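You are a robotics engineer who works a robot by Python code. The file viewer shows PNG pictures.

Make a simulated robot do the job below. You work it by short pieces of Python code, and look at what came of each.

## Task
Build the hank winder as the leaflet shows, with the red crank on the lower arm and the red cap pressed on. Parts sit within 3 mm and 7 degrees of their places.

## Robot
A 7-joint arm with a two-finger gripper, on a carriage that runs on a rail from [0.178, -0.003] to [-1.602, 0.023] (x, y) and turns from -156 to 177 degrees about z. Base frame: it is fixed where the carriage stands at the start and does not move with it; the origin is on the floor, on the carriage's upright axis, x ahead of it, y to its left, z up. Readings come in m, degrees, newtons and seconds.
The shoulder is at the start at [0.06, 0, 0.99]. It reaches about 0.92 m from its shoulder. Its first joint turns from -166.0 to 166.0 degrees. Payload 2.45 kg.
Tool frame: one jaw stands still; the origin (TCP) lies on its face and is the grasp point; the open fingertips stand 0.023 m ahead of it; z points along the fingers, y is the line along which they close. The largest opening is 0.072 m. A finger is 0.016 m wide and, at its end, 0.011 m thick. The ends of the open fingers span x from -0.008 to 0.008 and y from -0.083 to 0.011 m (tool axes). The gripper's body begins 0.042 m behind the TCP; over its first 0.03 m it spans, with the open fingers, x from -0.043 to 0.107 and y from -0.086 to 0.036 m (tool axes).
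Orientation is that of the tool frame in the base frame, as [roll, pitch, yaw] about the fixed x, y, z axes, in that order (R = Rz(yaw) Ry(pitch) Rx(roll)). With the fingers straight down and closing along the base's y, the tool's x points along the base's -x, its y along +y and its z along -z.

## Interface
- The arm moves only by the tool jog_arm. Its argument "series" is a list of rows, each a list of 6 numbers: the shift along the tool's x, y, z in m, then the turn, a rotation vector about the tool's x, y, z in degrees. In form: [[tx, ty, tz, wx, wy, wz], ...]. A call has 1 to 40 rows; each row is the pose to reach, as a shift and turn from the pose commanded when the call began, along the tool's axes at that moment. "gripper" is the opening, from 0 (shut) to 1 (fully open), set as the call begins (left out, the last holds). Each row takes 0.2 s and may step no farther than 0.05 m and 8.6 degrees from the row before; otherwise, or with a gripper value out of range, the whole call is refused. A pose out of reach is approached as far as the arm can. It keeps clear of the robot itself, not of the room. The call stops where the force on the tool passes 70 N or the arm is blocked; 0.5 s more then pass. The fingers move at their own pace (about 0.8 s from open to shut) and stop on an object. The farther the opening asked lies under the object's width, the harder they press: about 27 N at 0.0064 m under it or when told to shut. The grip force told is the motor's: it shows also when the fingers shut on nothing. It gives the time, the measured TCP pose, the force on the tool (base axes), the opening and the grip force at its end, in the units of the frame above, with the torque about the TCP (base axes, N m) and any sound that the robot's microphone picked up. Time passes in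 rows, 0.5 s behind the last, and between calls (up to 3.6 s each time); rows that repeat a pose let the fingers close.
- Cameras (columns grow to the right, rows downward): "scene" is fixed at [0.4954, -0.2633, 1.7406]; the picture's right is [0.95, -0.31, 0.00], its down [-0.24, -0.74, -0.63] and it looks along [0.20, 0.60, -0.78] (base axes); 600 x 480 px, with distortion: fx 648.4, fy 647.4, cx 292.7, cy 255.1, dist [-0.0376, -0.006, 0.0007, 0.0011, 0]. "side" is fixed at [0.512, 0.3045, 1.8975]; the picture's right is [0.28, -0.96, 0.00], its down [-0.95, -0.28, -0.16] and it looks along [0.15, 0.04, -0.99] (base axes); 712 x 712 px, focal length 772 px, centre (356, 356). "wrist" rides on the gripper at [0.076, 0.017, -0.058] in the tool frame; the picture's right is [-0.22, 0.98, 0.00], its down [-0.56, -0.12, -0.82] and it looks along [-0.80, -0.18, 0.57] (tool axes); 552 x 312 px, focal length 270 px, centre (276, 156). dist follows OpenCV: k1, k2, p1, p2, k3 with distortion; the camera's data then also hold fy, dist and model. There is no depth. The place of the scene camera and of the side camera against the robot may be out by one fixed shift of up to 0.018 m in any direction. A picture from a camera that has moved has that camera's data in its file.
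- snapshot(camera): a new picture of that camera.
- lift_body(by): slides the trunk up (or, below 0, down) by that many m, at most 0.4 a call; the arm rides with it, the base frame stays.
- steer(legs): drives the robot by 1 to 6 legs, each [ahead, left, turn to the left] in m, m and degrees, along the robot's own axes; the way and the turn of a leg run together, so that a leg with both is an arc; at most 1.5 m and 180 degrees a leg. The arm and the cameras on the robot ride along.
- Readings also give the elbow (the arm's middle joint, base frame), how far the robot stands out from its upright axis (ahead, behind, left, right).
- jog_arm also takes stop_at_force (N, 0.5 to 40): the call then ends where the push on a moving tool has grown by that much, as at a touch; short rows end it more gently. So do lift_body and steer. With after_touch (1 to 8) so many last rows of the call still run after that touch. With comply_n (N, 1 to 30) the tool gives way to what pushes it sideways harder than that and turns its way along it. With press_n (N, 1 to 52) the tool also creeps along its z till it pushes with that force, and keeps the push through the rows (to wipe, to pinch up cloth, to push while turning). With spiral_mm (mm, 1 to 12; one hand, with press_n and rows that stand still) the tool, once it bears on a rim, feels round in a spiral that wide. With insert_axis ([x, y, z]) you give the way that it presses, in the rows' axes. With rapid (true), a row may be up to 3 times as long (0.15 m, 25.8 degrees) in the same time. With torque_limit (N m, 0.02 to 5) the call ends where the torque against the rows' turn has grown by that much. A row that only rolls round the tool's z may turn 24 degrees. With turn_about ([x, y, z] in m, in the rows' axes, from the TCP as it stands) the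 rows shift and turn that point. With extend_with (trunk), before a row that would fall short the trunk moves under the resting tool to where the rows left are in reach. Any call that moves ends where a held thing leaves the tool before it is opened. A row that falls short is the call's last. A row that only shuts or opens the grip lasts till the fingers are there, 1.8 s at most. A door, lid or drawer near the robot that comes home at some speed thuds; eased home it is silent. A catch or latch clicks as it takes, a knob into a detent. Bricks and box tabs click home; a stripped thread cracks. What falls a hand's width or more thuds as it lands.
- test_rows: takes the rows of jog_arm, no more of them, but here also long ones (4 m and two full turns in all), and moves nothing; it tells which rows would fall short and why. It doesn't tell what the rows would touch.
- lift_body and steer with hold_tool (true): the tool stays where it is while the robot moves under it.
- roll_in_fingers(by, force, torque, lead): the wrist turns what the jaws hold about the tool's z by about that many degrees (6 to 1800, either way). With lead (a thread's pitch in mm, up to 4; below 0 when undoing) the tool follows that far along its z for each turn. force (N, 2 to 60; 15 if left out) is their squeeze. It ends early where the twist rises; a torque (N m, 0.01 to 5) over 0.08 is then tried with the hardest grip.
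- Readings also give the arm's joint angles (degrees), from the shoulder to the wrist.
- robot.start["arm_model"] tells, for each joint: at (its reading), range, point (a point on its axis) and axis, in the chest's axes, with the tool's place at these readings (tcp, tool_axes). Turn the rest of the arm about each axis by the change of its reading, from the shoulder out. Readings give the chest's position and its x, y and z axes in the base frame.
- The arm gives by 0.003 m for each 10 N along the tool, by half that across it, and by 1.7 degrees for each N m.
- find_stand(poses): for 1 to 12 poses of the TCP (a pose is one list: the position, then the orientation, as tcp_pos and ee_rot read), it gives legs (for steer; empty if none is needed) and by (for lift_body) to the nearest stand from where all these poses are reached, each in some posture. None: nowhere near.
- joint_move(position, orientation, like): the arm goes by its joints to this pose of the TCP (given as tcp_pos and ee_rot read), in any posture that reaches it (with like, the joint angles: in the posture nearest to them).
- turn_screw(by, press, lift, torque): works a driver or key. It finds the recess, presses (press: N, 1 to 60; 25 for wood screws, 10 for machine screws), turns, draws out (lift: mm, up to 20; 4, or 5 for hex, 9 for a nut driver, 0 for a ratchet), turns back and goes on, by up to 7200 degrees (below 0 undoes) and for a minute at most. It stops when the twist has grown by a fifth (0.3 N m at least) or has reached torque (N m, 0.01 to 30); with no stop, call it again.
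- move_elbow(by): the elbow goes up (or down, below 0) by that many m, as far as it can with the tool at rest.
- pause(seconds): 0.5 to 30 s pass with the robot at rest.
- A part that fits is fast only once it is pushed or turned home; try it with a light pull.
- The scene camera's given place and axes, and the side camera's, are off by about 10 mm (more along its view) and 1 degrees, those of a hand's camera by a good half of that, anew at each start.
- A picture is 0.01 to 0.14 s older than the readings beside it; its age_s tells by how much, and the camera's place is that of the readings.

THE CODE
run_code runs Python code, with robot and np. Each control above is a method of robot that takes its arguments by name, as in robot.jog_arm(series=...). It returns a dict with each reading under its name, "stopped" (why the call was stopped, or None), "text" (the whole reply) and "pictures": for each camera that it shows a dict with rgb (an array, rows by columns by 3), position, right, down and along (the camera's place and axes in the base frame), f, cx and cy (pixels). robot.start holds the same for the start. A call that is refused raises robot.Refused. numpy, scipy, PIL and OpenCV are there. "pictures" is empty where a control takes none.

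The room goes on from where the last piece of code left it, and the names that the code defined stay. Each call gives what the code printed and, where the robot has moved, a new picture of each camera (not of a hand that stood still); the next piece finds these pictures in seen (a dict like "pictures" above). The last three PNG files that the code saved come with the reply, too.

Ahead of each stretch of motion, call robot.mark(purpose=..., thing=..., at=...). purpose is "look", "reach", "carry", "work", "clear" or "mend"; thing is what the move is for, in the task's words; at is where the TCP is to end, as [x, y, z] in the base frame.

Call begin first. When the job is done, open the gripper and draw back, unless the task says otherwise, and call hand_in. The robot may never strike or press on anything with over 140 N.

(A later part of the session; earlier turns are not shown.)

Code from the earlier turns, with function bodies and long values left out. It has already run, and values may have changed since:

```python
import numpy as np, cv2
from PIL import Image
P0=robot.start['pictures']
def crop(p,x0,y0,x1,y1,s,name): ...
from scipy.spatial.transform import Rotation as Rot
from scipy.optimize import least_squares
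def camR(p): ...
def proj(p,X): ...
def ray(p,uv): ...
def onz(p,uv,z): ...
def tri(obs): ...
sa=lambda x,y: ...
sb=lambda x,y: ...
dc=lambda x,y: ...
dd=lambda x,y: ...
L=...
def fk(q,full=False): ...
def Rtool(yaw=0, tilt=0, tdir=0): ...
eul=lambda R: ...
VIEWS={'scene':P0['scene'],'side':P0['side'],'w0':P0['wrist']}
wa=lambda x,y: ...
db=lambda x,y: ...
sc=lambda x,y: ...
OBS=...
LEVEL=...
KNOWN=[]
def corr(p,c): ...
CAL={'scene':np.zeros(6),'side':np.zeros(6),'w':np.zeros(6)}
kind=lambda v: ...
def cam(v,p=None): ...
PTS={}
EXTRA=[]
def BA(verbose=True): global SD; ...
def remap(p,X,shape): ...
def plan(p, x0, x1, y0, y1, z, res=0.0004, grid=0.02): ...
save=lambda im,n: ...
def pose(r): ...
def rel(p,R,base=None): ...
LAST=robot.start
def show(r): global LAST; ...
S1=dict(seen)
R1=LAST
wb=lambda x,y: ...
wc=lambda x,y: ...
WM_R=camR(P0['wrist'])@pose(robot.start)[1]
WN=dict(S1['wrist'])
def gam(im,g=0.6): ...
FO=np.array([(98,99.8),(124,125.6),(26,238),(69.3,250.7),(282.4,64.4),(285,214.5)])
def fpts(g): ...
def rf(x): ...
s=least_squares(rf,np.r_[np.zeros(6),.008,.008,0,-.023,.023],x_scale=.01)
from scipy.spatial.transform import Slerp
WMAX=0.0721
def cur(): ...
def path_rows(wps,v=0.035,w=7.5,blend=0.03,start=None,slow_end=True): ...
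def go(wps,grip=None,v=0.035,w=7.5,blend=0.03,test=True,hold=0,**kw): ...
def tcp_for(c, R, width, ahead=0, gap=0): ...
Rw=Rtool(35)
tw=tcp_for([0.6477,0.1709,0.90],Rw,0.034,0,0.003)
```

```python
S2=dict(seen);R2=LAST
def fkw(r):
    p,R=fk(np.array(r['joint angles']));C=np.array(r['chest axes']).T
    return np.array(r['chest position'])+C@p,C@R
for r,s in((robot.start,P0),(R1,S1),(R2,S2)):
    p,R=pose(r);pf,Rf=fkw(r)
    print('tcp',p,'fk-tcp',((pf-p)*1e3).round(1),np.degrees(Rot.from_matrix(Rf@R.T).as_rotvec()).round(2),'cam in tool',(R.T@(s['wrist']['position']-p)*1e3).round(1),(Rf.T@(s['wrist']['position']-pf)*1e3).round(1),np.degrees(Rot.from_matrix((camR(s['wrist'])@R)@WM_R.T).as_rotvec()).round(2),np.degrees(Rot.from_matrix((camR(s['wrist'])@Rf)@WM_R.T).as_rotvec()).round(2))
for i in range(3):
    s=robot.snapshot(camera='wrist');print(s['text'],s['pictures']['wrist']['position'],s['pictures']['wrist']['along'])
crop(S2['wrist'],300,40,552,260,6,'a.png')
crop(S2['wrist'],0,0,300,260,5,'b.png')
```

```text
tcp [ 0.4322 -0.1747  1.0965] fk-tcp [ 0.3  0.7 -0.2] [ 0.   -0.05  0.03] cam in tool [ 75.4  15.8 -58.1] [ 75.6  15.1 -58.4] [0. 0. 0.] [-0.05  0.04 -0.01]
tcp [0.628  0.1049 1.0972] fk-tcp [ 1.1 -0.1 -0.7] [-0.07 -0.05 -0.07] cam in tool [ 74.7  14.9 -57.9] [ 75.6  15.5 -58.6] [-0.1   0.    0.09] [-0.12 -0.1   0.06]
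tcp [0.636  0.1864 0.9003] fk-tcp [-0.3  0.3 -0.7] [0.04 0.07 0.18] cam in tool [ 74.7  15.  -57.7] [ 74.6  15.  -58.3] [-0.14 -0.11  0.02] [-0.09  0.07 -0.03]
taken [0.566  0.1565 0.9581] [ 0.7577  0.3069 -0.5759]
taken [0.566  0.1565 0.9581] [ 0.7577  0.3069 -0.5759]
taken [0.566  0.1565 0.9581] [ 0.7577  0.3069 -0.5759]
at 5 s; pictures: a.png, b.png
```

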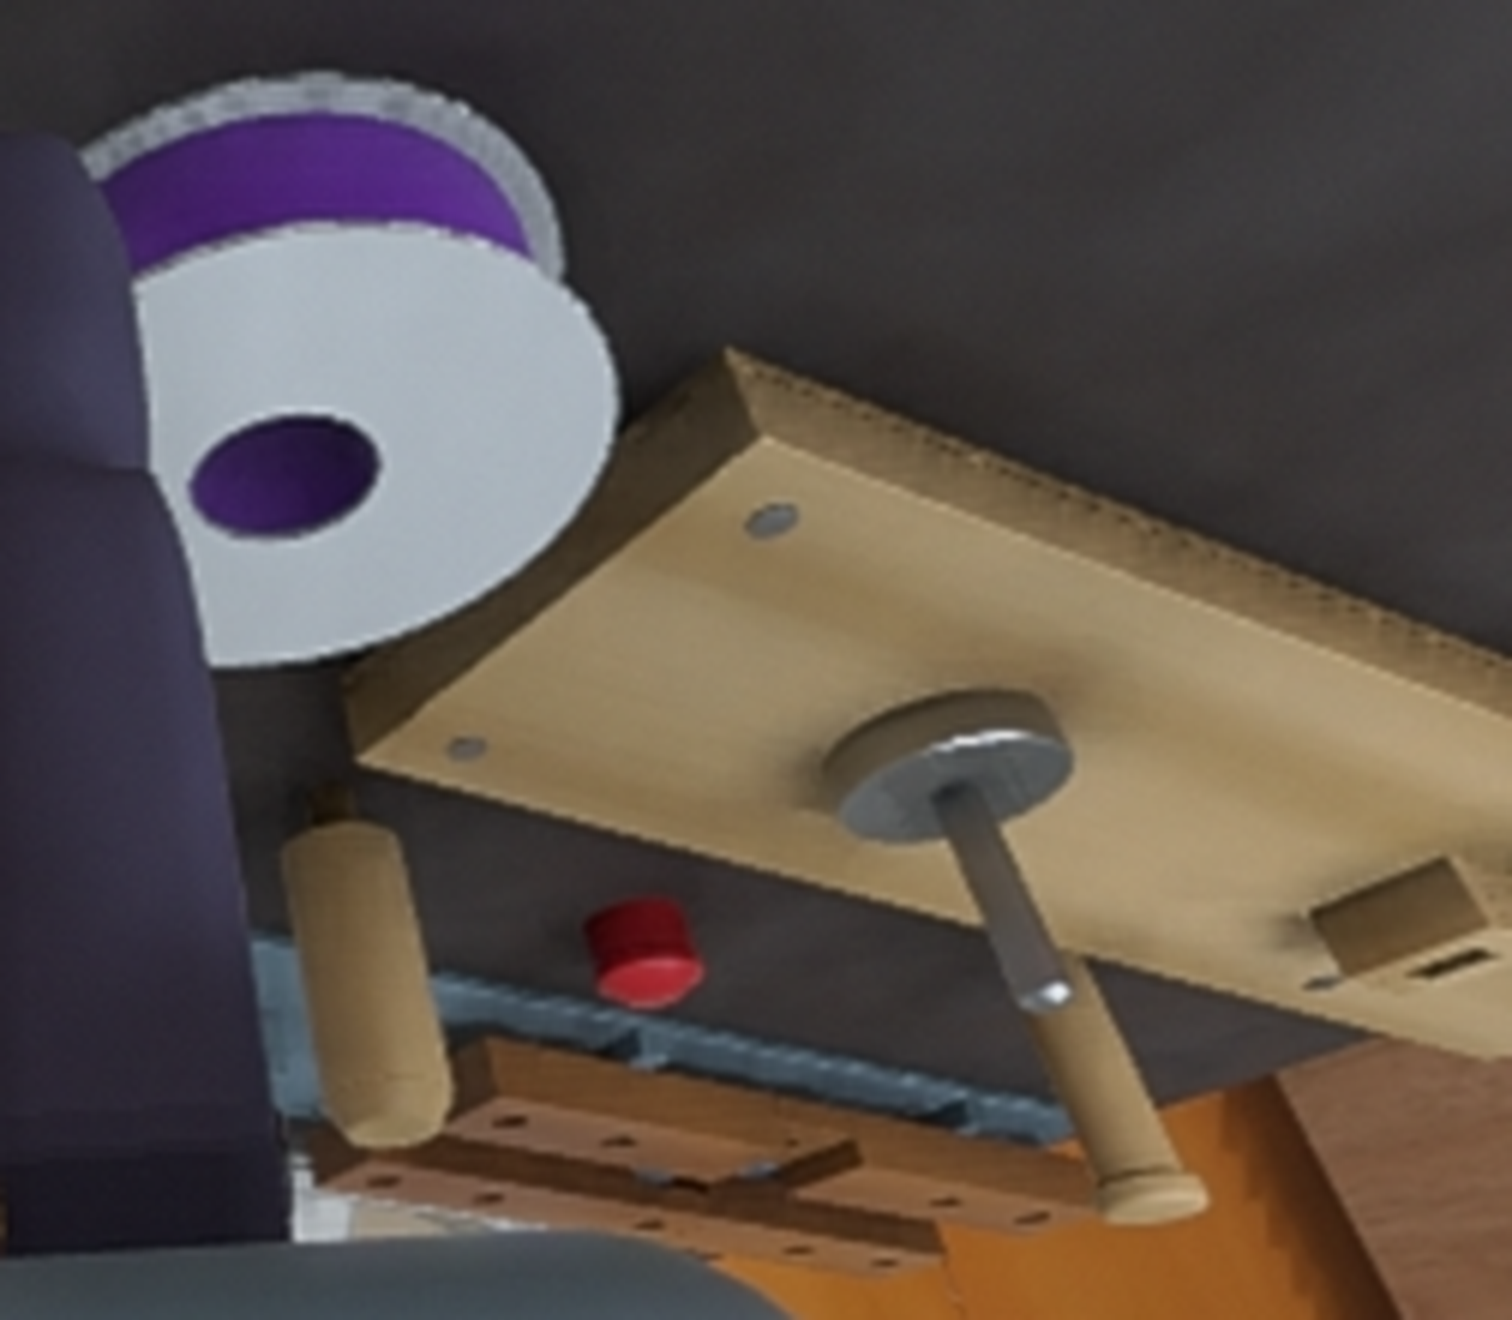

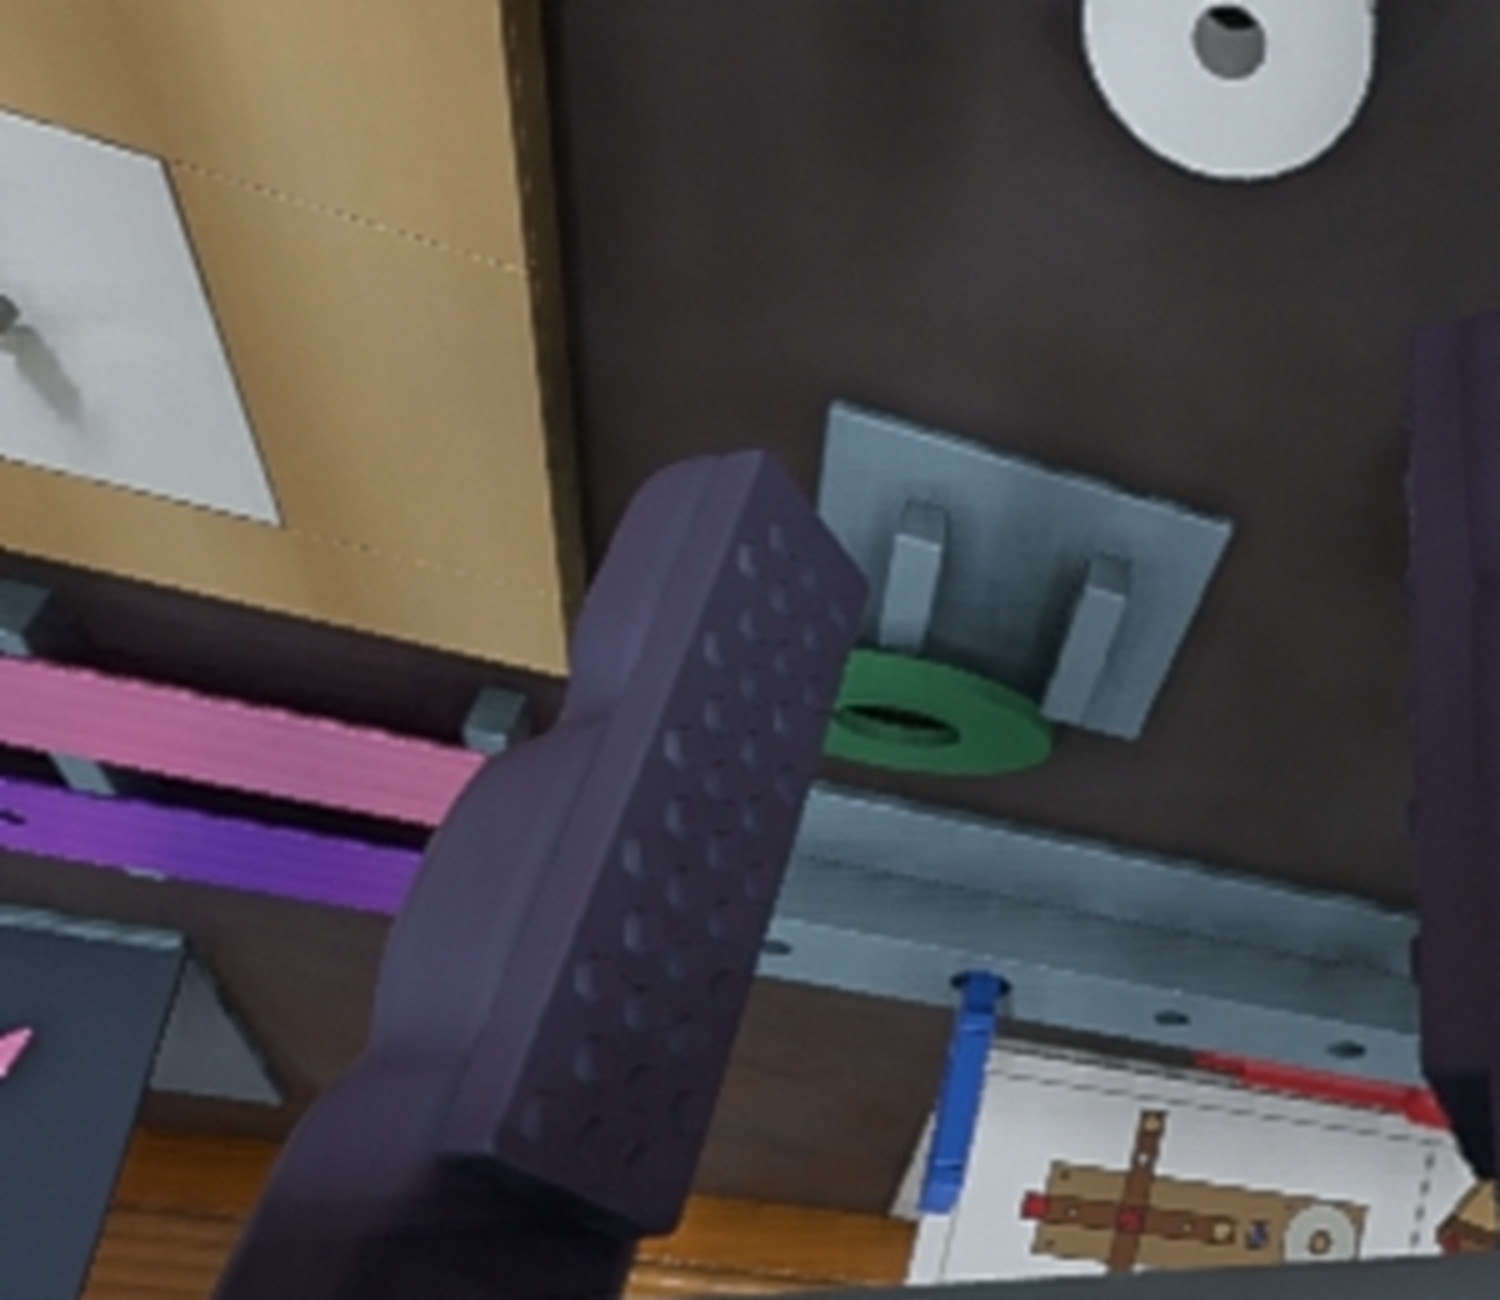

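```python
VIEWS['w2']=S2['wrist']
wa2=lambda x,y:(300+x/6,40+y/6); wb2=lambda x,y:(x/5,y/5)
for k,a in {'s3':wa2(772,520),'s4':wa2(466,747),'s2':wa2(1322,984),'sock':wa2(1452,964),'spool':wa2(286,478),'bc4':wa2(765,437),'bc3':wa2(360,762),'lo5':wa2(510,1121),'lo4':wa2(620,1142),'lo2':wa2(947,1202),'lo1':wa2(1032,1218),
 'up5':wa2(384,1182),'up4':wa2(490,1198),'up3':wa2(650,1224),'up2':wa2(798,1250),'up1':wa2(884,1263),'pegA':wa2(1153,1203),
 'wash':wb2(1230,42.5),'q1':wb2(161,160),'q2':wb2(283,527),'fs2':wb2(832,404),'fs1':wb2(1233,523),'fs3':wb2(1137,741),'r6':wb2(773,947),'r4':wb2(1171,1018),'r3':wb2(1346,1049),'rb2':wb2(566,676)}.items(): OBS.append((k,'w2',a,.45))
for k,a in {'axtop':wa2(1046,997),'spin':wa2(392,1128),'cap':wa2(649,985)}.items(): OBS.append((k,'w2',a,1.))
RD={'w0':robot.start,'w1':R1,'w2':R2}
def mount():
    ps=[];Rs=[]
    for v,r in RD.items():
        p,R=pose(r);ps.append(R.T@(VIEWS[v]['position']-p));Rs.append(camR(VIEWS[v])@R)
    WN['position']=np.mean(ps,0);WN['right'],WN['down'],WN['along']=Rot.from_matrix(Rs).mean().as_matrix()
mount()
FOBS=[(0,.0721,(97.8,99.7)),(1,.0721,(124.2,125.3)),(2,.0721,(24.7,236.5)),(3,.0721,(69.5,251)),(4,0,(282.4,65.2)),(5,0,(284.7,213)),
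      (0,.0481,wb2(764,449)),(1,.0481,wb2(872,586)),(2,.0481,wb2(490,1153)),(3,.0481,wb2(676,1230))]
G=np.array([.008,.008,0,-.027,.023]);DV={}
def fpt(g,i,o):
    wt,wb_,e,zb,zt=g
    return [[wt,-o-e,zt],[-wt,-o-e,zt],[wb_,-o-e,zb],[-wb_,-o-e,zb],[wt,e,zt],[wb_,e,zb]][i]
def cam(v,p=None):
    q=VIEWS[v] if p is None else p
    if p is None and v in DV: q=corr(q,DV[v])
    return corr(q,CAL[kind(v)])
def BA(verbose=True):
    global G,SD
    names=sorted({o[0] for o in OBS})
    for n in names:
        if n not in PTS: PTS[n]=tri([(cam(o[1]),o[2]) for o in OBS if o[0]==n])[0]
    idx={n:i for i,n in enumerate(names)}
    byv={}
    for o in OBS: byv.setdefault(o[1],[]).append(o)
    byv={v:(np.array([idx[o[0]] for o in os]),np.array([o[2] for o in os]),np.array([o[3] for o in os]),[o[0] for o in os]) for v,os in byv.items()}
    wv=[v for v in byv if v[0]=='w'];n0=23+6*len(wv)
    x0=np.r_[CAL['scene'],CAL['side'],CAL['w'],G,np.concatenate([DV.get(v,np.zeros(6)) for v in wv]),np.concatenate([PTS[n] for n in names])]
    def res(x,rep=False):
        C={'scene':x[:6],'side':x[6:12],'w':x[12:18]};g=x[18:23];D=dict(zip(wv,x[23:n0].reshape(-1,6)));X=x[n0:].reshape(-1,3);r=[]
        for v,(ii,uv,s,nn) in byv.items():
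            q=corr(VIEWS[v],D[v]) if v in D else VIEWS[v]
            e=proj(corr(q,C[kind(v)]),X[ii])-uv;r.append((e/s[:,None]).ravel())
            if rep: print(v,'rms',np.sqrt((e**2).mean()).round(2),[(n,list(ee.round(1))) for n,ee,ss in zip(nn,e,s) if np.abs(ee).max()>2.2*ss],(np.r_[D[v][:3]*1e3,np.degrees(D[v][3:])].round(2) if v in D else ''))
        for v in wv: r.append(D[v]/np.r_[[.0003]*3,[np.radians(.06)]*3])
        e=proj(corr(WN,C['w']),[fpt(g,i,o) for i,o,_ in FOBS])-np.array([f[2] for f in FOBS]);r.append(e.ravel()/.9)
        if rep: print('fingers',e.round(1).tolist(),(g*1e3).round(1))
        r.append([(g[0]-.008)/.0007,(g[1]-.008)/.002,g[2]/.0006,(g[3]+.025)/.006,(g[4]-.023)/.0006])
        for gg in LEVEL:
            z=X[[idx[n] for n in gg if n in idx],2];r.append((z-z.mean())/0.0003)
        for n,a,val,s in KNOWN: r.append([(X[idx[n],a]-val)/s])
        for f in EXTRA: r.append(np.ravel(f(C,lambda n:X[idx[n]])))
        for k in('scene','side'): r.append(C[k]/np.r_[.012,.012,.018,[np.radians(.8)]*3])
        r.append(C['w']/np.r_[.005,.005,.01,[np.radians(.5)]*3])
        return np.concatenate(r)
    s=least_squares(res,x0,loss='soft_l1',f_scale=2,x_scale=0.01);x=s.x
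    CAL['scene'],CAL['side'],CAL['w']=x[:6],x[6:12],x[12:18];G=x[18:23];DV.update(dict(zip(wv,x[23:n0].reshape(-1,6))))
    for n in names: PTS[n]=x[n0:].reshape(-1,3)[idx[n]]
    sd=np.sqrt(np.diag(np.linalg.inv(s.jac.T@s.jac)));SD={n:sd[n0:].reshape(-1,3)[idx[n]] for n in names}
    if verbose:
        res(x,True)
        for i,k in enumerate(CAL): print(k,(CAL[k][:3]*1e3).round(1),np.degrees(CAL[k][3:]).round(2),'sd',(sd[6*i:6*i+3]*1e3).round(1),np.degrees(sd[6*i+3:6*i+6]).round(2))
np.set_printoptions(suppress=True,linewidth=200,legacy='1.25')
BA()
for n in L: print(n,PTS[n].round(4),(SD[n]*1e3).round(1))
```

```text
scene rms 0.19 [] 
side rms 0.16 [] 
w0 rms 0.21 [] [ 0.03 -0.06 -0.06 -0.03 -0.01  0.  ]
w1 rms 0.18 [] [-0.08  0.15  0.16  0.04  0.07  0.  ]
w2 rms 0.19 [] [ 0.02 -0.11 -0.13 -0.02 -0.04  0.02]
fingers [[0.3, -0.0], [0.3, 0.2], [-0.4, -0.7], [-0.2, 0.0], [-0.1, 0.2], [-0.0, 0.9], [0.1, -0.3], [-0.1, 0.2], [0.5, -1.0], [-0.2, 0.5]] [  7.8   7.5   0.7 -30.8  23.1]
scene [20.2  4.9 -5. ] [ 0.2   0.26 -0.05] sd [3.  2.8 2. ] [0.15 0.15 0.15]
side [14.1 -7.3 12.3] [0.79 0.24 0.15] sd [3.9 4.9 2.6] [0.25 0.21 0.12]
w [-1.4  4.2 10.5] [-0.02  0.14  0.14] sd [0.3 0.6 1. ] [0.11 0.1  0.09]
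bhole [0.729  0.6292 0.7973] [1.5 1.7 1.4]
s1 [0.6956 0.5903 0.7971] [1.4 1.5 1.4]
s2 [0.7616 0.5887 0.7973] [1.4 1.6 1.4]
s3 [0.6915 0.35   0.7972] [1.1 0.8 1.4]
s4 [0.7577 0.349  0.7971] [1.2 0.9 1.4]
sock [0.7277 0.5607 0.8129] [1.4 1.5 1.4]
axtop [0.7255 0.4238 0.8451] [1.3 1.4 1.6]
lo1 [0.8846 0.6531 0.8067] [1.7 1.8 1.4]
lo2 [0.8842 0.6175 0.8067] [1.7 1.7 1.4]
lo3 [0.883  0.5568 0.7994] [1.7 1.7 2.4]
lo4 [0.8826 0.4972 0.8067] [1.5 1.3 1.4]
lo5 [0.8818 0.4615 0.8067] [1.5 1.2 1.4]
up1 [0.9347 0.6525 0.8067] [1.8 1.9 1.5]
up2 [0.9343 0.6164 0.8067] [1.8 1.8 1.5]
up3 [0.9335 0.5565 0.8067] [1.7 1.6 1.4]
up4 [0.9324 0.4966 0.8067] [1.6 1.4 1.4]
up5 [0.9319 0.4605 0.8067] [1.6 1.3 1.4]
r1 [0.9057 0.3819 0.8007] [1.5 1.1 1.4]
r2 [0.905  0.3318 0.8007] [1.4 1.  1.4]
r3 [0.904  0.2817 0.8007] [1.4 0.9 1.4]
r4 [0.9032 0.2314 0.8007] [1.4 0.8 1.4]
r6 [0.9016 0.1314 0.8007] [1.4 0.8 1.4]
pegA [0.7826 0.5291 0.8484] [1.4 1.3 1.3]
pegB [0.8418 0.2963 0.8484] [1.3 0.8 1.3]
pegC [0.6345 0.1213 0.8484] [1.  0.5 1.3]
spin [0.8032 0.3557 0.8501] [1.5 1.2 1.7]
cap [0.8232 0.4546 0.795 ] [1.6 1.6 2. ]
spool [0.7025 0.2713 0.8076] [1.1 0.7 1.4]
wash [0.6585 0.1725 0.7906] [1.  0.4 1.7]
felt [0.8124 0.1498 0.7895] [1.7 1.  2.9]
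fs1 [0.743  0.1978 0.7813] [1.1 0.6 1.4]
fs2 [0.7423 0.1303 0.7813] [1.1 0.5 1.3]
fs3 [0.8115 0.1969 0.7815] [1.2 0.7 1.4]
tr1 [0.8563 0.1174 0.7814] [1.3 0.7 1.4]
tr2 [0.9463 0.1158 0.7815] [1.5 0.9 1.4]
crtip [0.9452 0.2487 0.7923] [2.1 1.4 3.6]
bc1 [0.685  0.674  0.7973] [1.7 2.1 1.4]
bc2 [0.7748 0.6729 0.7974] [1.7 2.  1.4]
bc3 [0.7691 0.3342 0.7973] [1.3 1.  1.4]
bc4 [0.6792 0.3353 0.7973] [1.1 0.9 1.4]
lf1 [0.9817 0.1842 0.7818] [1.9 1.1 1.9]
lf2 [0.987  0.6066 0.7819] [2.1 2.1 1.9]
at 5 s; pictures: none, as the robot has not moved
```

```python
from scipy.ndimage import map_coordinates,gaussian_filter1d
def basis(n):
    n=np.array(n,float);n/=np.linalg.norm(n);a=np.array([1.,0,0]) if abs(n[0])<.9 else np.array([0,1.,0]);u=a-n*(a@n);u/=np.linalg.norm(u);return u,np.cross(n,u),n
def circ(c,r,n=(0,0,1),ang=None):
    u,v,_=basis(n);t=np.radians(np.arange(0,360,5) if ang is None else np.array(ang))
    return np.array(c)+r*(np.cos(t)[:,None]*u+np.sin(t)[:,None]*v)
def edges(p,uv,nrm,rng=3,minc=8):
    im=p['rgb'].astype(float);s=np.arange(-rng-1,rng+1.01,.2);out=[];ok=[];H,W=im.shape[:2]
    for q,n in zip(uv,nrm):
        t=np.array([-n[1],n[0]]);pr=0
        for k in(-.7,0,.7):
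            xy=q+k*t+s[:,None]*n-.5
            pr=pr+np.stack([map_coordinates(im[...,c],[xy[:,1],xy[:,0]],order=1,mode='nearest') for c in range(3)],1)/3
        g=np.linalg.norm(gaussian_filter1d(pr,3,axis=0,order=1),axis=1)*5;g[:5]=0;g[-5:]=0;i=g.argmax()
        d=0 if i in(0,len(s)-1) else .5*(g[i-1]-g[i+1])/(g[i-1]-2*g[i]+g[i+1]-1e-9)
        out.append(q+(s[i]+.2*d)*n);ok.append(g[i]>minc and 5<i<len(s)-6 and 2<q[0]<W-2 and 2<q[1]<H-2)
    return np.array(out),np.array(ok)
def fitm(model,x0,prior=None,rng=(4,2.5,1.5),minc=8,verbose=True):
    # model(x) -> list of (camera, Nx3 polyline)
    x=np.array(x0,float);x0=x.copy()
    for rg in rng:
        E=[]
        for p,X in model(x):
            uv=proj(p,X);t=np.gradient(uv,axis=0);t/=np.linalg.norm(t,axis=1)[:,None];n=np.c_[t[:,1],-t[:,0]]
            e,ok=edges(p,uv,n,rg,minc);E.append((e,n,ok))
        def f(x):
            r=[((proj(p,X)-e)*n).sum(1)[ok]/.4 for (p,X),(e,n,ok) in zip(model(x),E)]
            if prior is not None: r.append((x-x0)/np.array(prior))
            return np.concatenate(r)
        s=least_squares(f,x,loss='cauchy',x_scale=.001);x=s.x
    if verbose: print('fit',x.round(4),'n',[int(e[2].sum()) for e in E],'med',np.median(np.abs(s.fun)).round(2))
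    return x
def over(p,lines,box=None,s=5,name='a.png',g=1,pad=15,pts=()):
    if box is None:
        uv=np.vstack([proj(p,X) for X in lines]);H,W=p['rgb'].shape[:2]
        box=(max(0,int(uv[:,0].min()-pad)),max(0,int(uv[:,1].min()-pad)),min(W,int(uv[:,0].max()+pad)),min(H,int(uv[:,1].max()+pad)))
    x0,y0,x1,y1=box
    if s is None: s=min(14,1100/max(x1-x0,y1-y0))
    im=np.array(Image.fromarray(gam(p['rgb'],g)[y0:y1,x0:x1]).resize((int((x1-x0)*s),int((y1-y0)*s)),Image.BICUBIC))
    for X in lines:
        uv=(proj(p,X)-[x0,y0])*s-.5
        for q in uv:
            if np.abs(q).max()<1e4: cv2.circle(im,(int(round(q[0])),int(round(q[1]))),1,(0,255,0),-1)
    if name: save(im,name)
    print('box',box,'scale',round(s,2));return im
seg=lambda a,b,n=12:np.linspace(np.array(a,float),np.array(b,float),n)
def cylsil(p,a,b,r,n=10):
    a=np.array(a);b=np.array(b);u=(b-a)/np.linalg.norm(b-a);d=p['position']-a;d=d-u*(d@u);D=np.linalg.norm(d);d/=D;t=np.cross(u,d)
    return [seg(a+o,b+o,n) for o in (r*(d*r/D+t*np.sqrt(1-(r/D)**2)),r*(d*r/D-t*np.sqrt(1-(r/D)**2)))]
w2=cam('w2');w1=cam('w1');sd0=cam('side');sc0=cam('scene')
x=fitm(lambda x:[(w2,circ([x[0],x[1],.7905],x[2])),(w2,circ([x[0],x[1],.7905],x[3]))],[.6585,.1725,.017,.004]);WASH=x
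def axm(x): return [(c,l) for c in(w1,w2) for l in cylsil(c,[x[0],x[1],.812],[x[0],x[1],.835],x[2])]
ax=fitm(axm,[.7255,.4238,.0035])
over(w2,[circ([ax[0],ax[1],z],r) for z,r in((.797,.018),(.805,.018),(.842,.0035),(.846,.002))]+cylsil(w2,[ax[0],ax[1],.805],[ax[0],ax[1],.842],ax[2]),s=None)
cw=cam('w',WN)
for uv in[(10,266),(200,255),(330,248),(400,245),(440,262),(458,300)]:
    d=ray(cw,uv);print(uv,(cw['position']+d*(-.042-cw['position'][2])/d[2]).round(4))
```

```text
fit [0.6587 0.1723 0.0172 0.0043] n [42, 60] med 0.16
fit [0.7258 0.4241 0.0039] n [7, 9, 10, 10] med 0.16
box (421, 139, 493, 222) scale 13.25
(10, 266) [ 0.0187 -0.0556 -0.042 ]
(200, 255) [ 0.0185 -0.0129 -0.042 ]
(330, 248) [ 0.0181  0.0103 -0.042 ]
(400, 245) [ 0.0174  0.0214 -0.042 ]
(440, 262) [ 0.0045  0.0306 -0.042 ]
(458, 300) [-0.0539  0.0509 -0.042 ]
at 5 s; pictures: a.png
```

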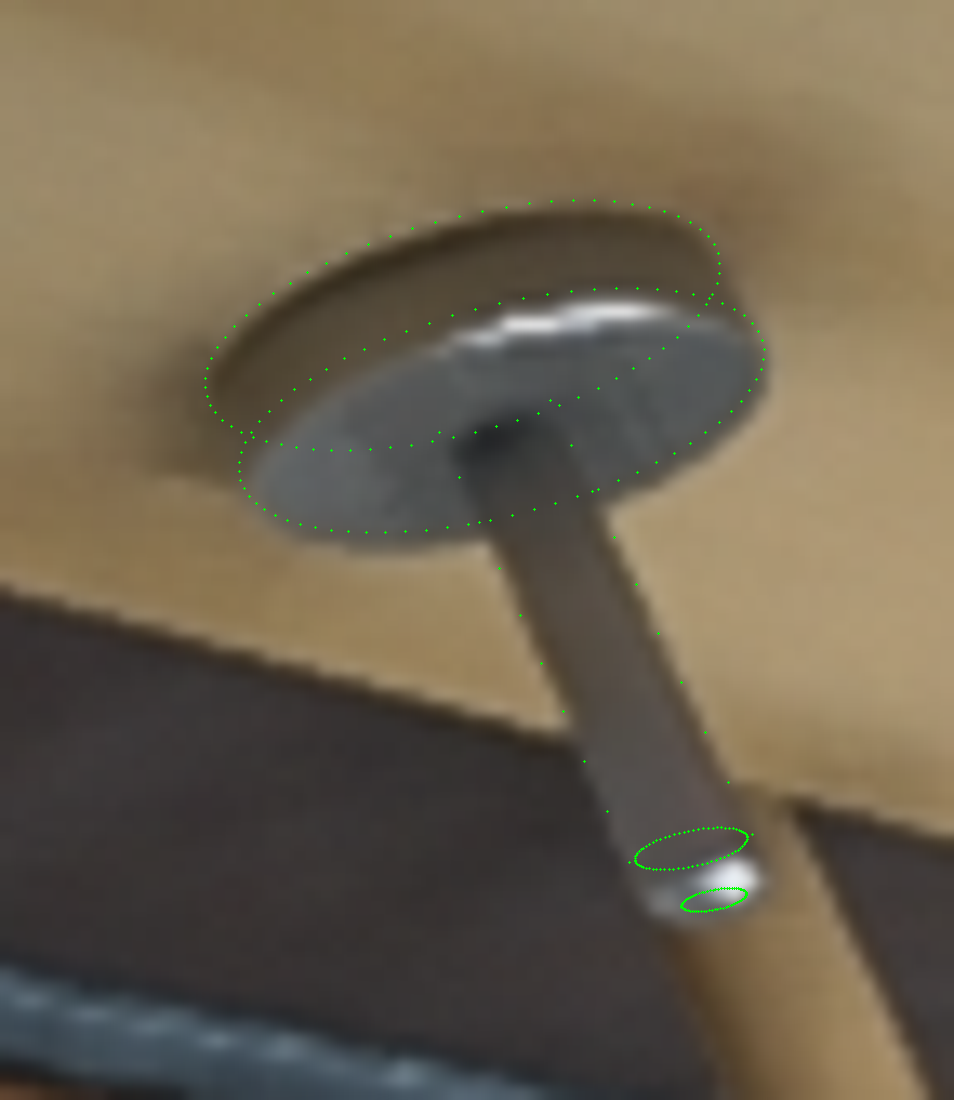

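```python
c=np.array([.6587,.1723,.8055])
r=go([(tcp_for(c,Rw,.034,0,.004)+[0,0,.03],Rw),(tcp_for(c,Rw,.034,0,.001),Rw)],v=.03)
def grip(o,n=1):
    r=robot.jog_arm(series=[[0]*6]*n,gripper=float(np.clip(o/WMAX,0,1)));return show(r)
S3=r['pictures'];R3=r
if abs(r['force'][2])<3: r=grip(0.026)
```

```text
{'t': 6.5, 'stopped': None, 'tcp_pos': [0.6512, 0.1862, 0.8032], 'ee_rot': [-180.0, -0.2, -144.6], 'force': [-0.7, -0.4, -0.2], 'ft_torque': [0.01, 0.01, -0.01], 'opening': 0.0481, 'grip_force': 0.0, 'joint angles': [1.9, 42.5, -17.6, 116.8, 21.4, 28.9, -49.0]}
  > joints allow a turn about the tool's z of: [320.0, -200.0]
  err mm [ 2.8 -0.8 -2.3] deg [-0.12  0.16  0.4 ] rows 5
{'t': 7.7, 'stopped': None, 'tcp_pos': [0.6493, 0.1873, 0.8059], 'ee_rot': [-180.0, -0.2, -144.6], 'force': [0.5, 0.6, 1.4], 'ft_torque': [0.0, 0.03, 0.02], 'opening': 0.0328, 'grip_force': 26.5, 'joint angles': [1.9, 42.4, -17.6, 116.8, 21.3, 29.0, -48.9]}
  > mean force: [-0.15, -0.06, -0.14]
  > joints allow a turn about the tool's z of: [320.0, -200.0]
at 8 s; pictures: scene, wrist, side
```

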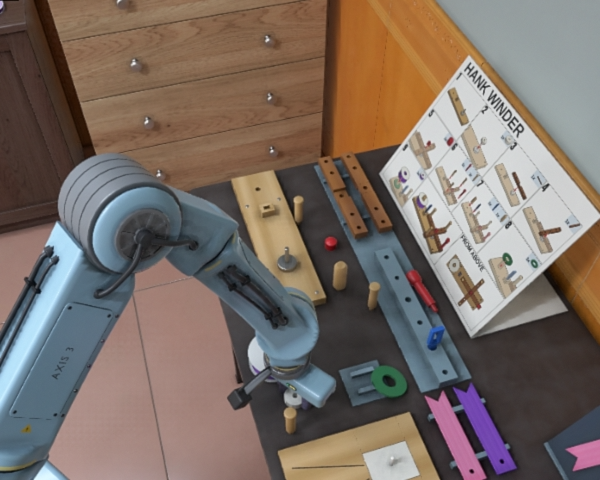

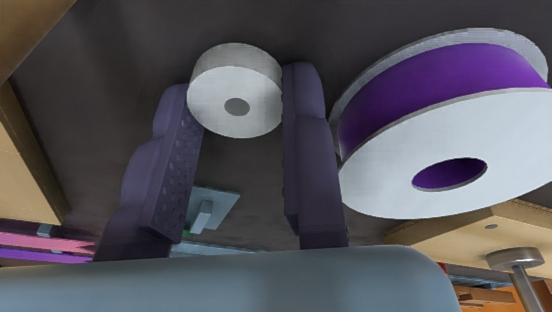

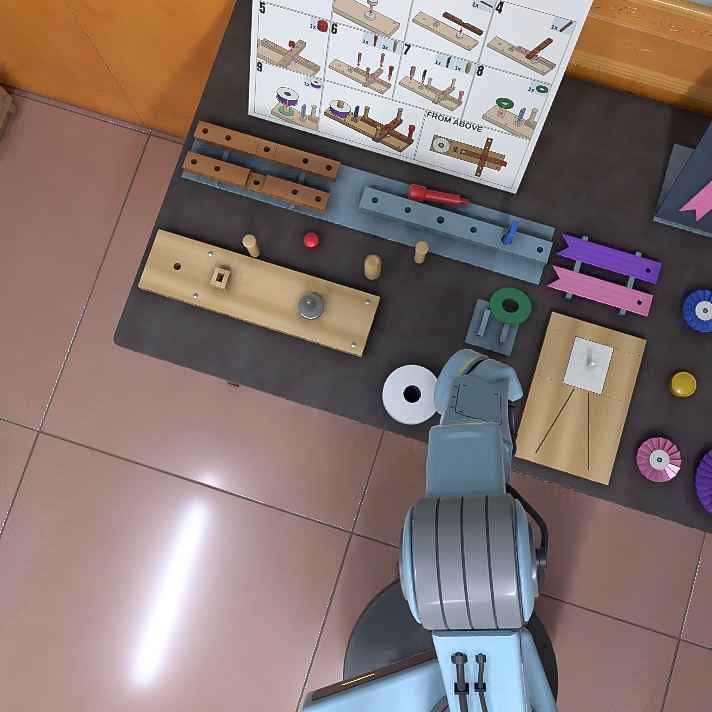

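```python
S4=dict(seen);R4=LAST
print(R3['text']);print(S3.keys())
a=np.vstack([S2['wrist']['rgb'],S3['wrist']['rgb'],S4['wrist']['rgb']]);crop(gam(a,.8),0,0,552,936,1.6,'a.png')
a=np.hstack([S['side']['rgb'][280:480,340:560] for S in (S2,S3,S4) if 'side' in S]);crop(a,0,0,a.shape[1],200,2.5,'b.png')
a=np.hstack([S['scene']['rgb'][280:450,210:400] for S in (S2,S3,S4) if 'scene' in S]);crop(a,0,0,a.shape[1],170,3,'c.png')
```

```text
t: 6.5
tcp_pos: [0.6512, 0.1862, 0.8032]
ee_rot: [-180.0, -0.2, -144.6]
force: [-0.7, -0.4, -0.2]
ft_torque: [0.01, 0.01, -0.01]
opening: 0.0481
grip_force: 0.0
joint angles: [1.9, 42.5, -17.6, 116.8, 21.4, 28.9, -49.0]
elbow: [0.4806, 0.1869, 1.2642]
joints allow a turn about the tool's z of: [320.0, -200.0]
trunk travel left (down, up): [-0.473, 0.117]
robot x, y, heading: [0.1752, -0.0022, 35.3]
stands out: [0.562, 1.678, 1.267, 0.225]
chest position: [0.175, -0.0028, 0.9907]
chest axes: [[0.8171, 0.5765, 0.0], [-0.5765, 0.8171, 0.0], [0.0, 0.0, 1.0]]
dict_keys([])
Traceback (most recent call last):
  File "code19", line 4, in <module>
    a=np.vstack([S2['wrist']['rgb'],S3['wrist']['rgb'],S4['wrist']['rgb']]);crop(gam(a,.8),0,0,552,936,1.6,'a.png')
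                                    ~~^^^^^^^^^
KeyError: 'wrist'
at 8 s; pictures: none, as the robot has not moved
```

```python
crop(gam(S4['wrist']['rgb'],.8),0,0,552,312,2.8,'a.png')
a=np.hstack([S['side']['rgb'][280:480,340:560] for S in (S2,S4)]);crop(a,0,0,a.shape[1],200,3.5,'b.png')
a=np.hstack([S['scene']['rgb'][280:450,210:400] for S in (S2,S4)]);crop(a,0,0,a.shape[1],170,4,'c.png')
VIEWS['w4']=S4['wrist'];RD['w4']=R4
print(onz(cam('side'),(412,394),.8076),onz(cam('w4'),(449.5,174),.8076),PTS['spool'])
```

```text
[0.64623594 0.25183643 0.8076    ] [0.64474038 0.25142824 0.8076    ] [0.70253921 0.27129286 0.80758183]
at 8 s; pictures: a.png, b.png, c.png
```

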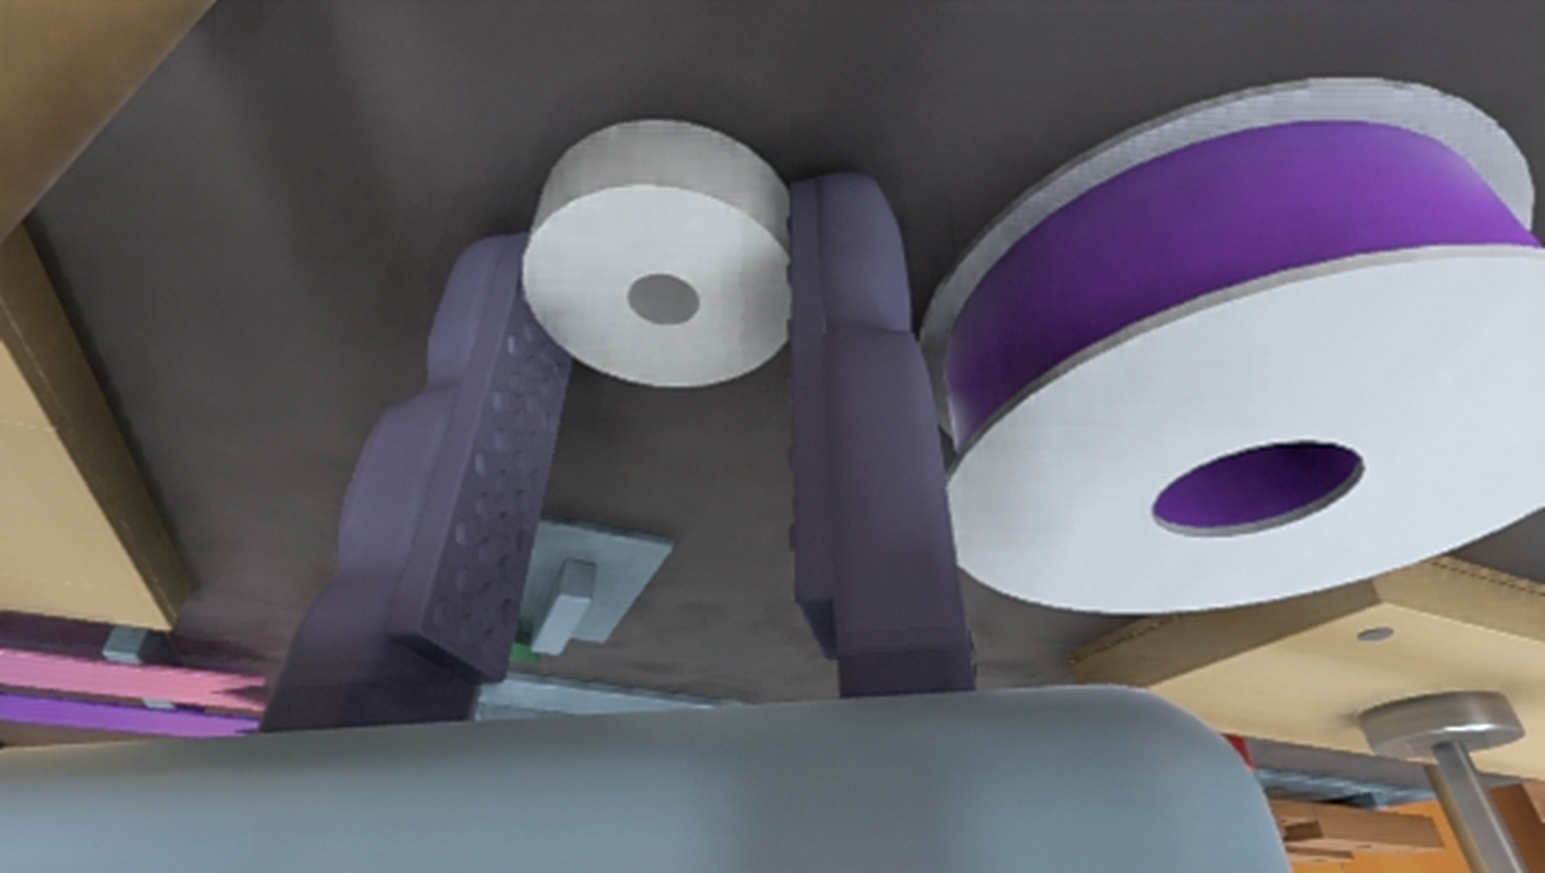

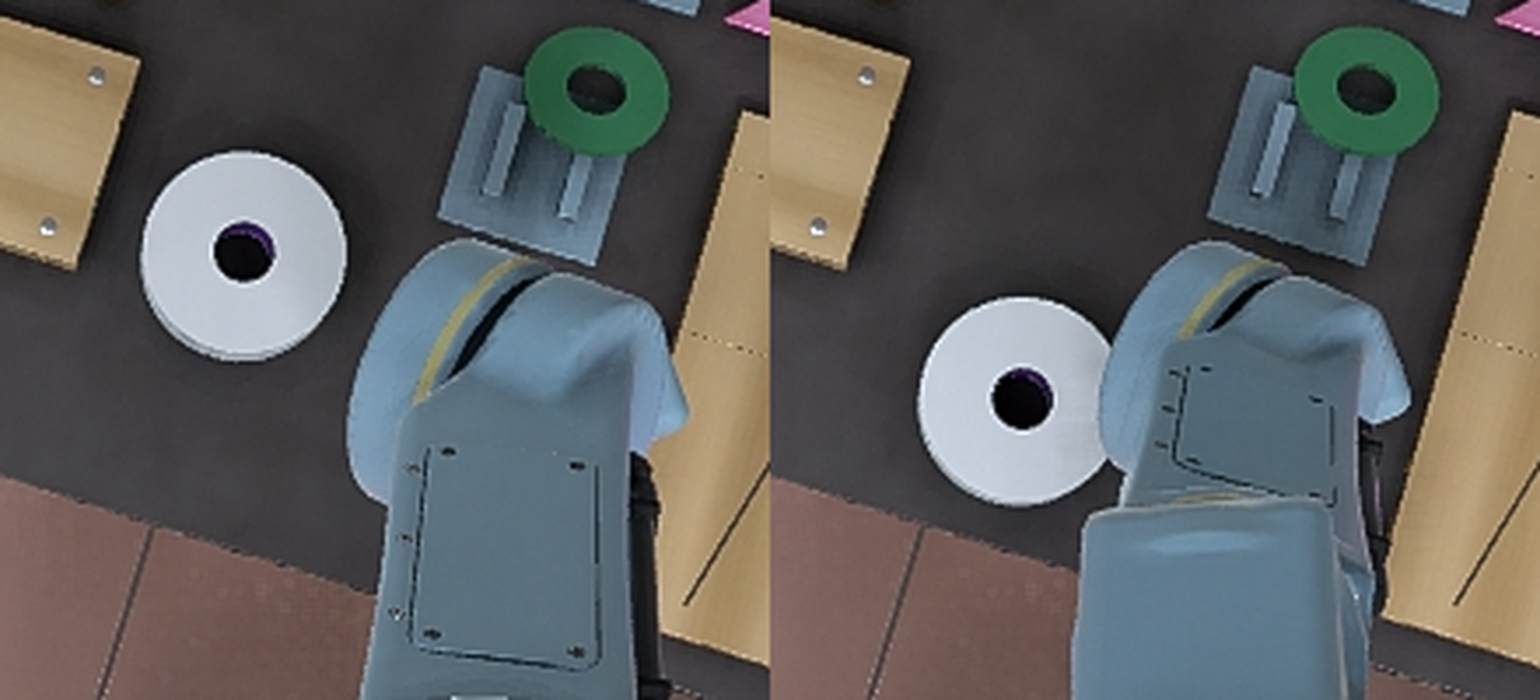

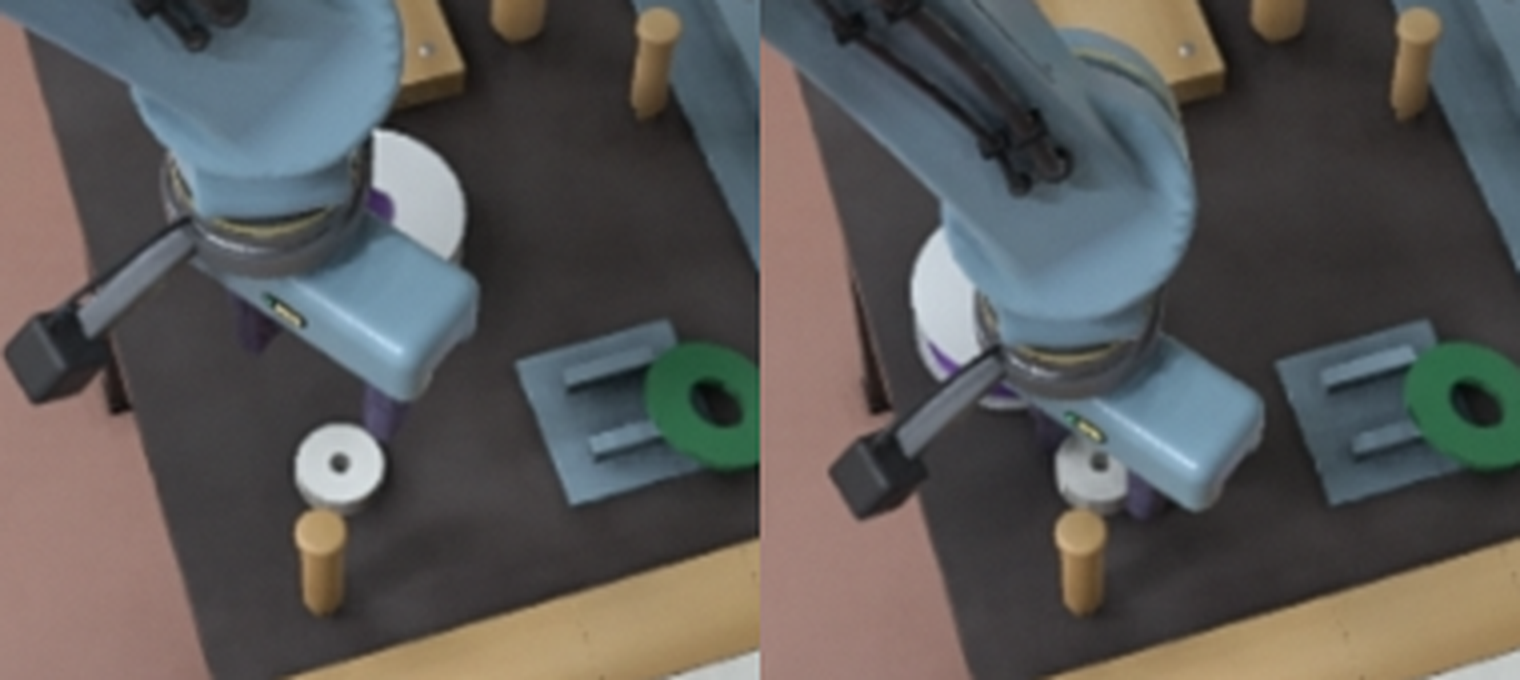

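```python
def campose(p):
    R=camR(p).T@camR(WN);return p['position']-R@WN['position'],R
mount()
def wtool(p):
    q=cam('w',WN);q['rgb']=p['rgb'];return q
ct=wtool(S4['wrist'])
x=fitm(lambda x:[(ct,circ(x[:3],.017)),(ct,circ(x[:3],x[3])),(ct,circ([x[0],x[1],x[4]],.017,ang=np.arange(-50,51,5)))],[0,-.0165,.015,.0043,.0255],rng=(6,3,1.5))
WT=x;over(ct,[circ(x[:3],.017),circ(x[:3],x[3]),circ([x[0],x[1],x[4]],.017)],s=None)
p4,Rr4=campose(S4['wrist']);print(p4,eul(Rr4),pose(R4)[0],fkw(R4)[0],'washer top',p4+Rr4@x[:3],'bottom',(p4+Rr4@[x[0],x[1],x[4]]))
print(campose(S2['wrist'])[0],campose(S1['wrist'])[0],campose(P0['wrist'])[0])
```

```text
fit [ 0.002  -0.0168  0.0127  0.0044  0.0247] n [64, 72, 21] med 0.21
box (171, 27, 300, 153) scale 8.53
[0.64943695 0.18672585 0.80516675] [-179.97892509229305, -0.15665096274329243, -144.6868443167874] [0.6493 0.1873 0.8059] [0.6494037  0.18660255 0.80444345] washer top [0.65747943 0.17185565 0.79250485] bottom [0.65745535 0.17183333 0.78051157]
[0.6361709  0.18664761 0.90026659] [0.62833731 0.10487471 1.09741613] [ 0.43187881 -0.17404772  1.09704861]
at 8 s; pictures: a.png
```

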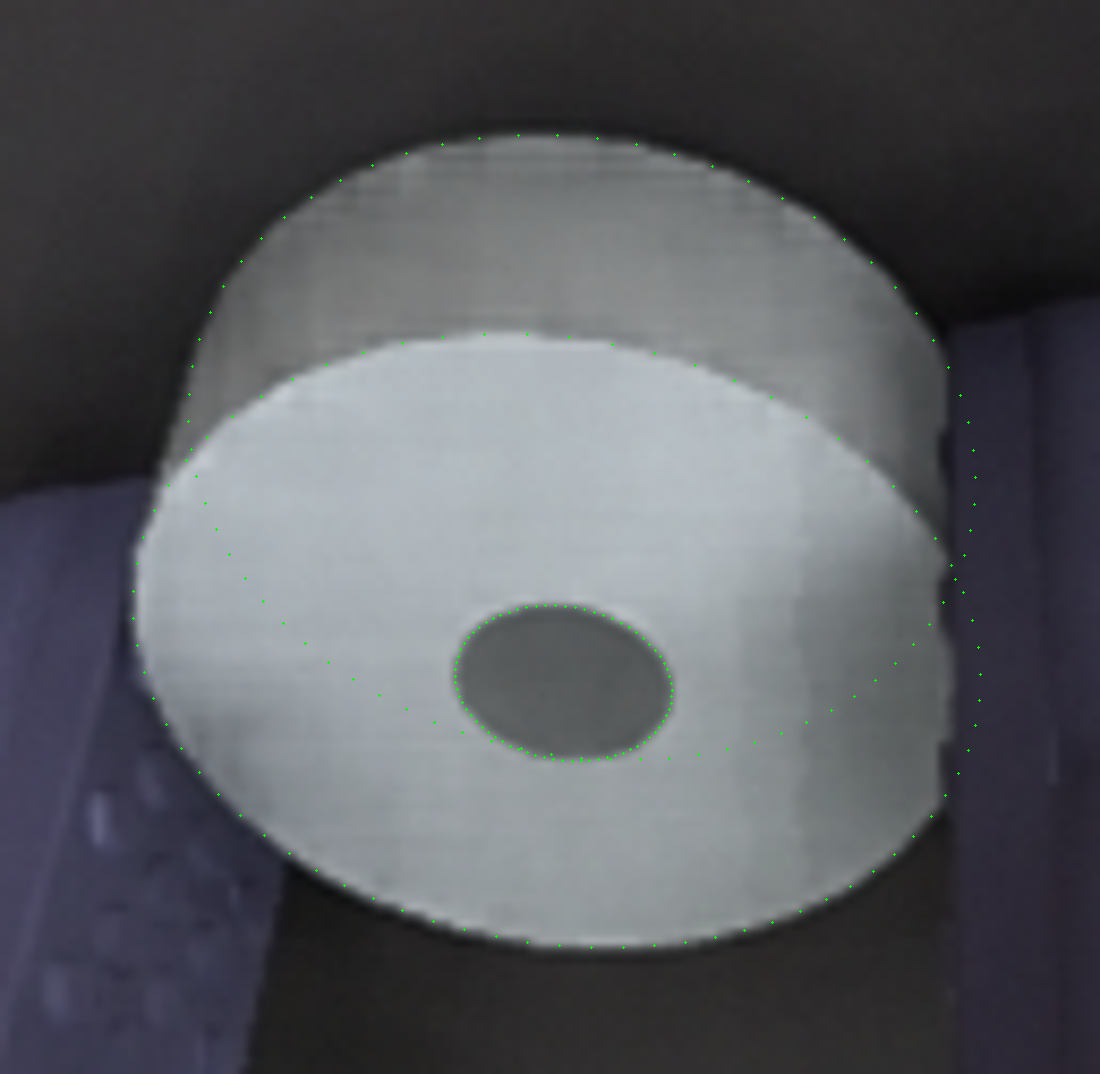

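```python
NOW=(p4,Rr4);CMD=(p4.copy(),Rr4.copy());LOG=[]
def cur(): return CMD
def sync(r,pred=None,k=.4):
    global NOW,CMD,WP
    WP=robot.snapshot(camera='wrist')['pictures']['wrist']
    pc,Rc=campose(WP);pt,Rt=pose(r);pf,Rf=fkw(r)
    p=np.median([pc,pt,pf+[0,0,.0005]],0)*.5+pc*.5;R=Rot.from_matrix([Rc,Rc,Rt,Rf]).mean().as_matrix();NOW=(p,R)
    LOG.append((pred,(pc,Rc),(pt,Rt),(pf,Rf)))
    if pred is None: CMD=(p.copy(),R.copy())
    else:
        dr=Rot.from_matrix(R@pred[1].T).as_rotvec()
        print('  now',p.round(4),'err mm',((p-pred[0])*1e3).round(1),'deg',np.degrees(dr).round(2),'cam-tcp',((pc-pt)*1e3).round(1))
        CMD=(pred[0]+k*(p-pred[0]),Rot.from_rotvec(k*dr).as_matrix()@pred[1])
def go(wps,grip=None,v=0.035,w=7.5,blend=0.03,test=True,hold=0,k=.4,**kw):
    base=cur();rows=[rel(p,R,base) for p,R in path_rows(wps,v,w,blend)]
    rows+=[rows[-1]]*hold
    assert len(rows)<=40,len(rows)
    if test:
        t=robot.test_rows(series=rows)
        if 'every row is in reach' not in t['text']: raise Exception('NOT MOVED: '+t['text'])
    if grip is not None: kw['gripper']=float(np.clip(grip/WMAX,0,1))
    r=robot.jog_arm(series=rows,**kw);show(r)
    free=r['stopped'] is None and 'press_n' not in kw and 'comply_n' not in kw
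    sync(r,(np.array(wps[-1][0],float),wps[-1][1]) if free else None,k)
    if not free: print('  now',NOW[0].round(4),'to target mm',((NOW[0]-wps[-1][0])*1e3).round(1))
    return r
def grip(o,n=1):
    r=robot.jog_arm(series=[[0]*6]*n,gripper=float(np.clip(o/WMAX,0,1)));show(r);sync(r,CMD,0);return r
def place(X,R,t): return np.array(X,float)-R@np.array(t)     # TCP that puts tool point t at X
Ra=Rtool(90);tb=np.array([WT[0],WT[1],WT[4]])
AXL=np.array([.7262,.4243])
robot.mark(purpose='carry',thing='white spacer',at=list(place([*AXL,.806],Ra,tb)))
pa=place([*AXL,.855],Ra,tb)
r=go([(CMD[0]+[0,0,.10],Rw),(pa+[0,0,.035],Ra),(pa,Ra)],blend=[.05,.03])
```

```text
{'t': 10.6, 'stopped': None, 'tcp_pos': [0.7088, 0.4273, 0.8792], 'ee_rot': [179.9, 0.2, -90.3], 'force': [-0.6, -0.5, 0.1], 'ft_torque': [0.05, -0.03, -0.02], 'opening': 0.0328, 'grip_force': 26.7, 'joint angles': [-8.9, 51.0, -9.1, 74.7, -8.6, 64.3, -74.0]}
  > joints allow a turn about the tool's z of: [330.0, -120.0]
  now [0.7091 0.4256 0.8804] err mm [-0.3 -0.7  0.7] deg [ 0.15  0.02 -0.27] cam-tcp [ 0.6 -3.1  1.2]
at 11 s; pictures: scene, wrist, side
```

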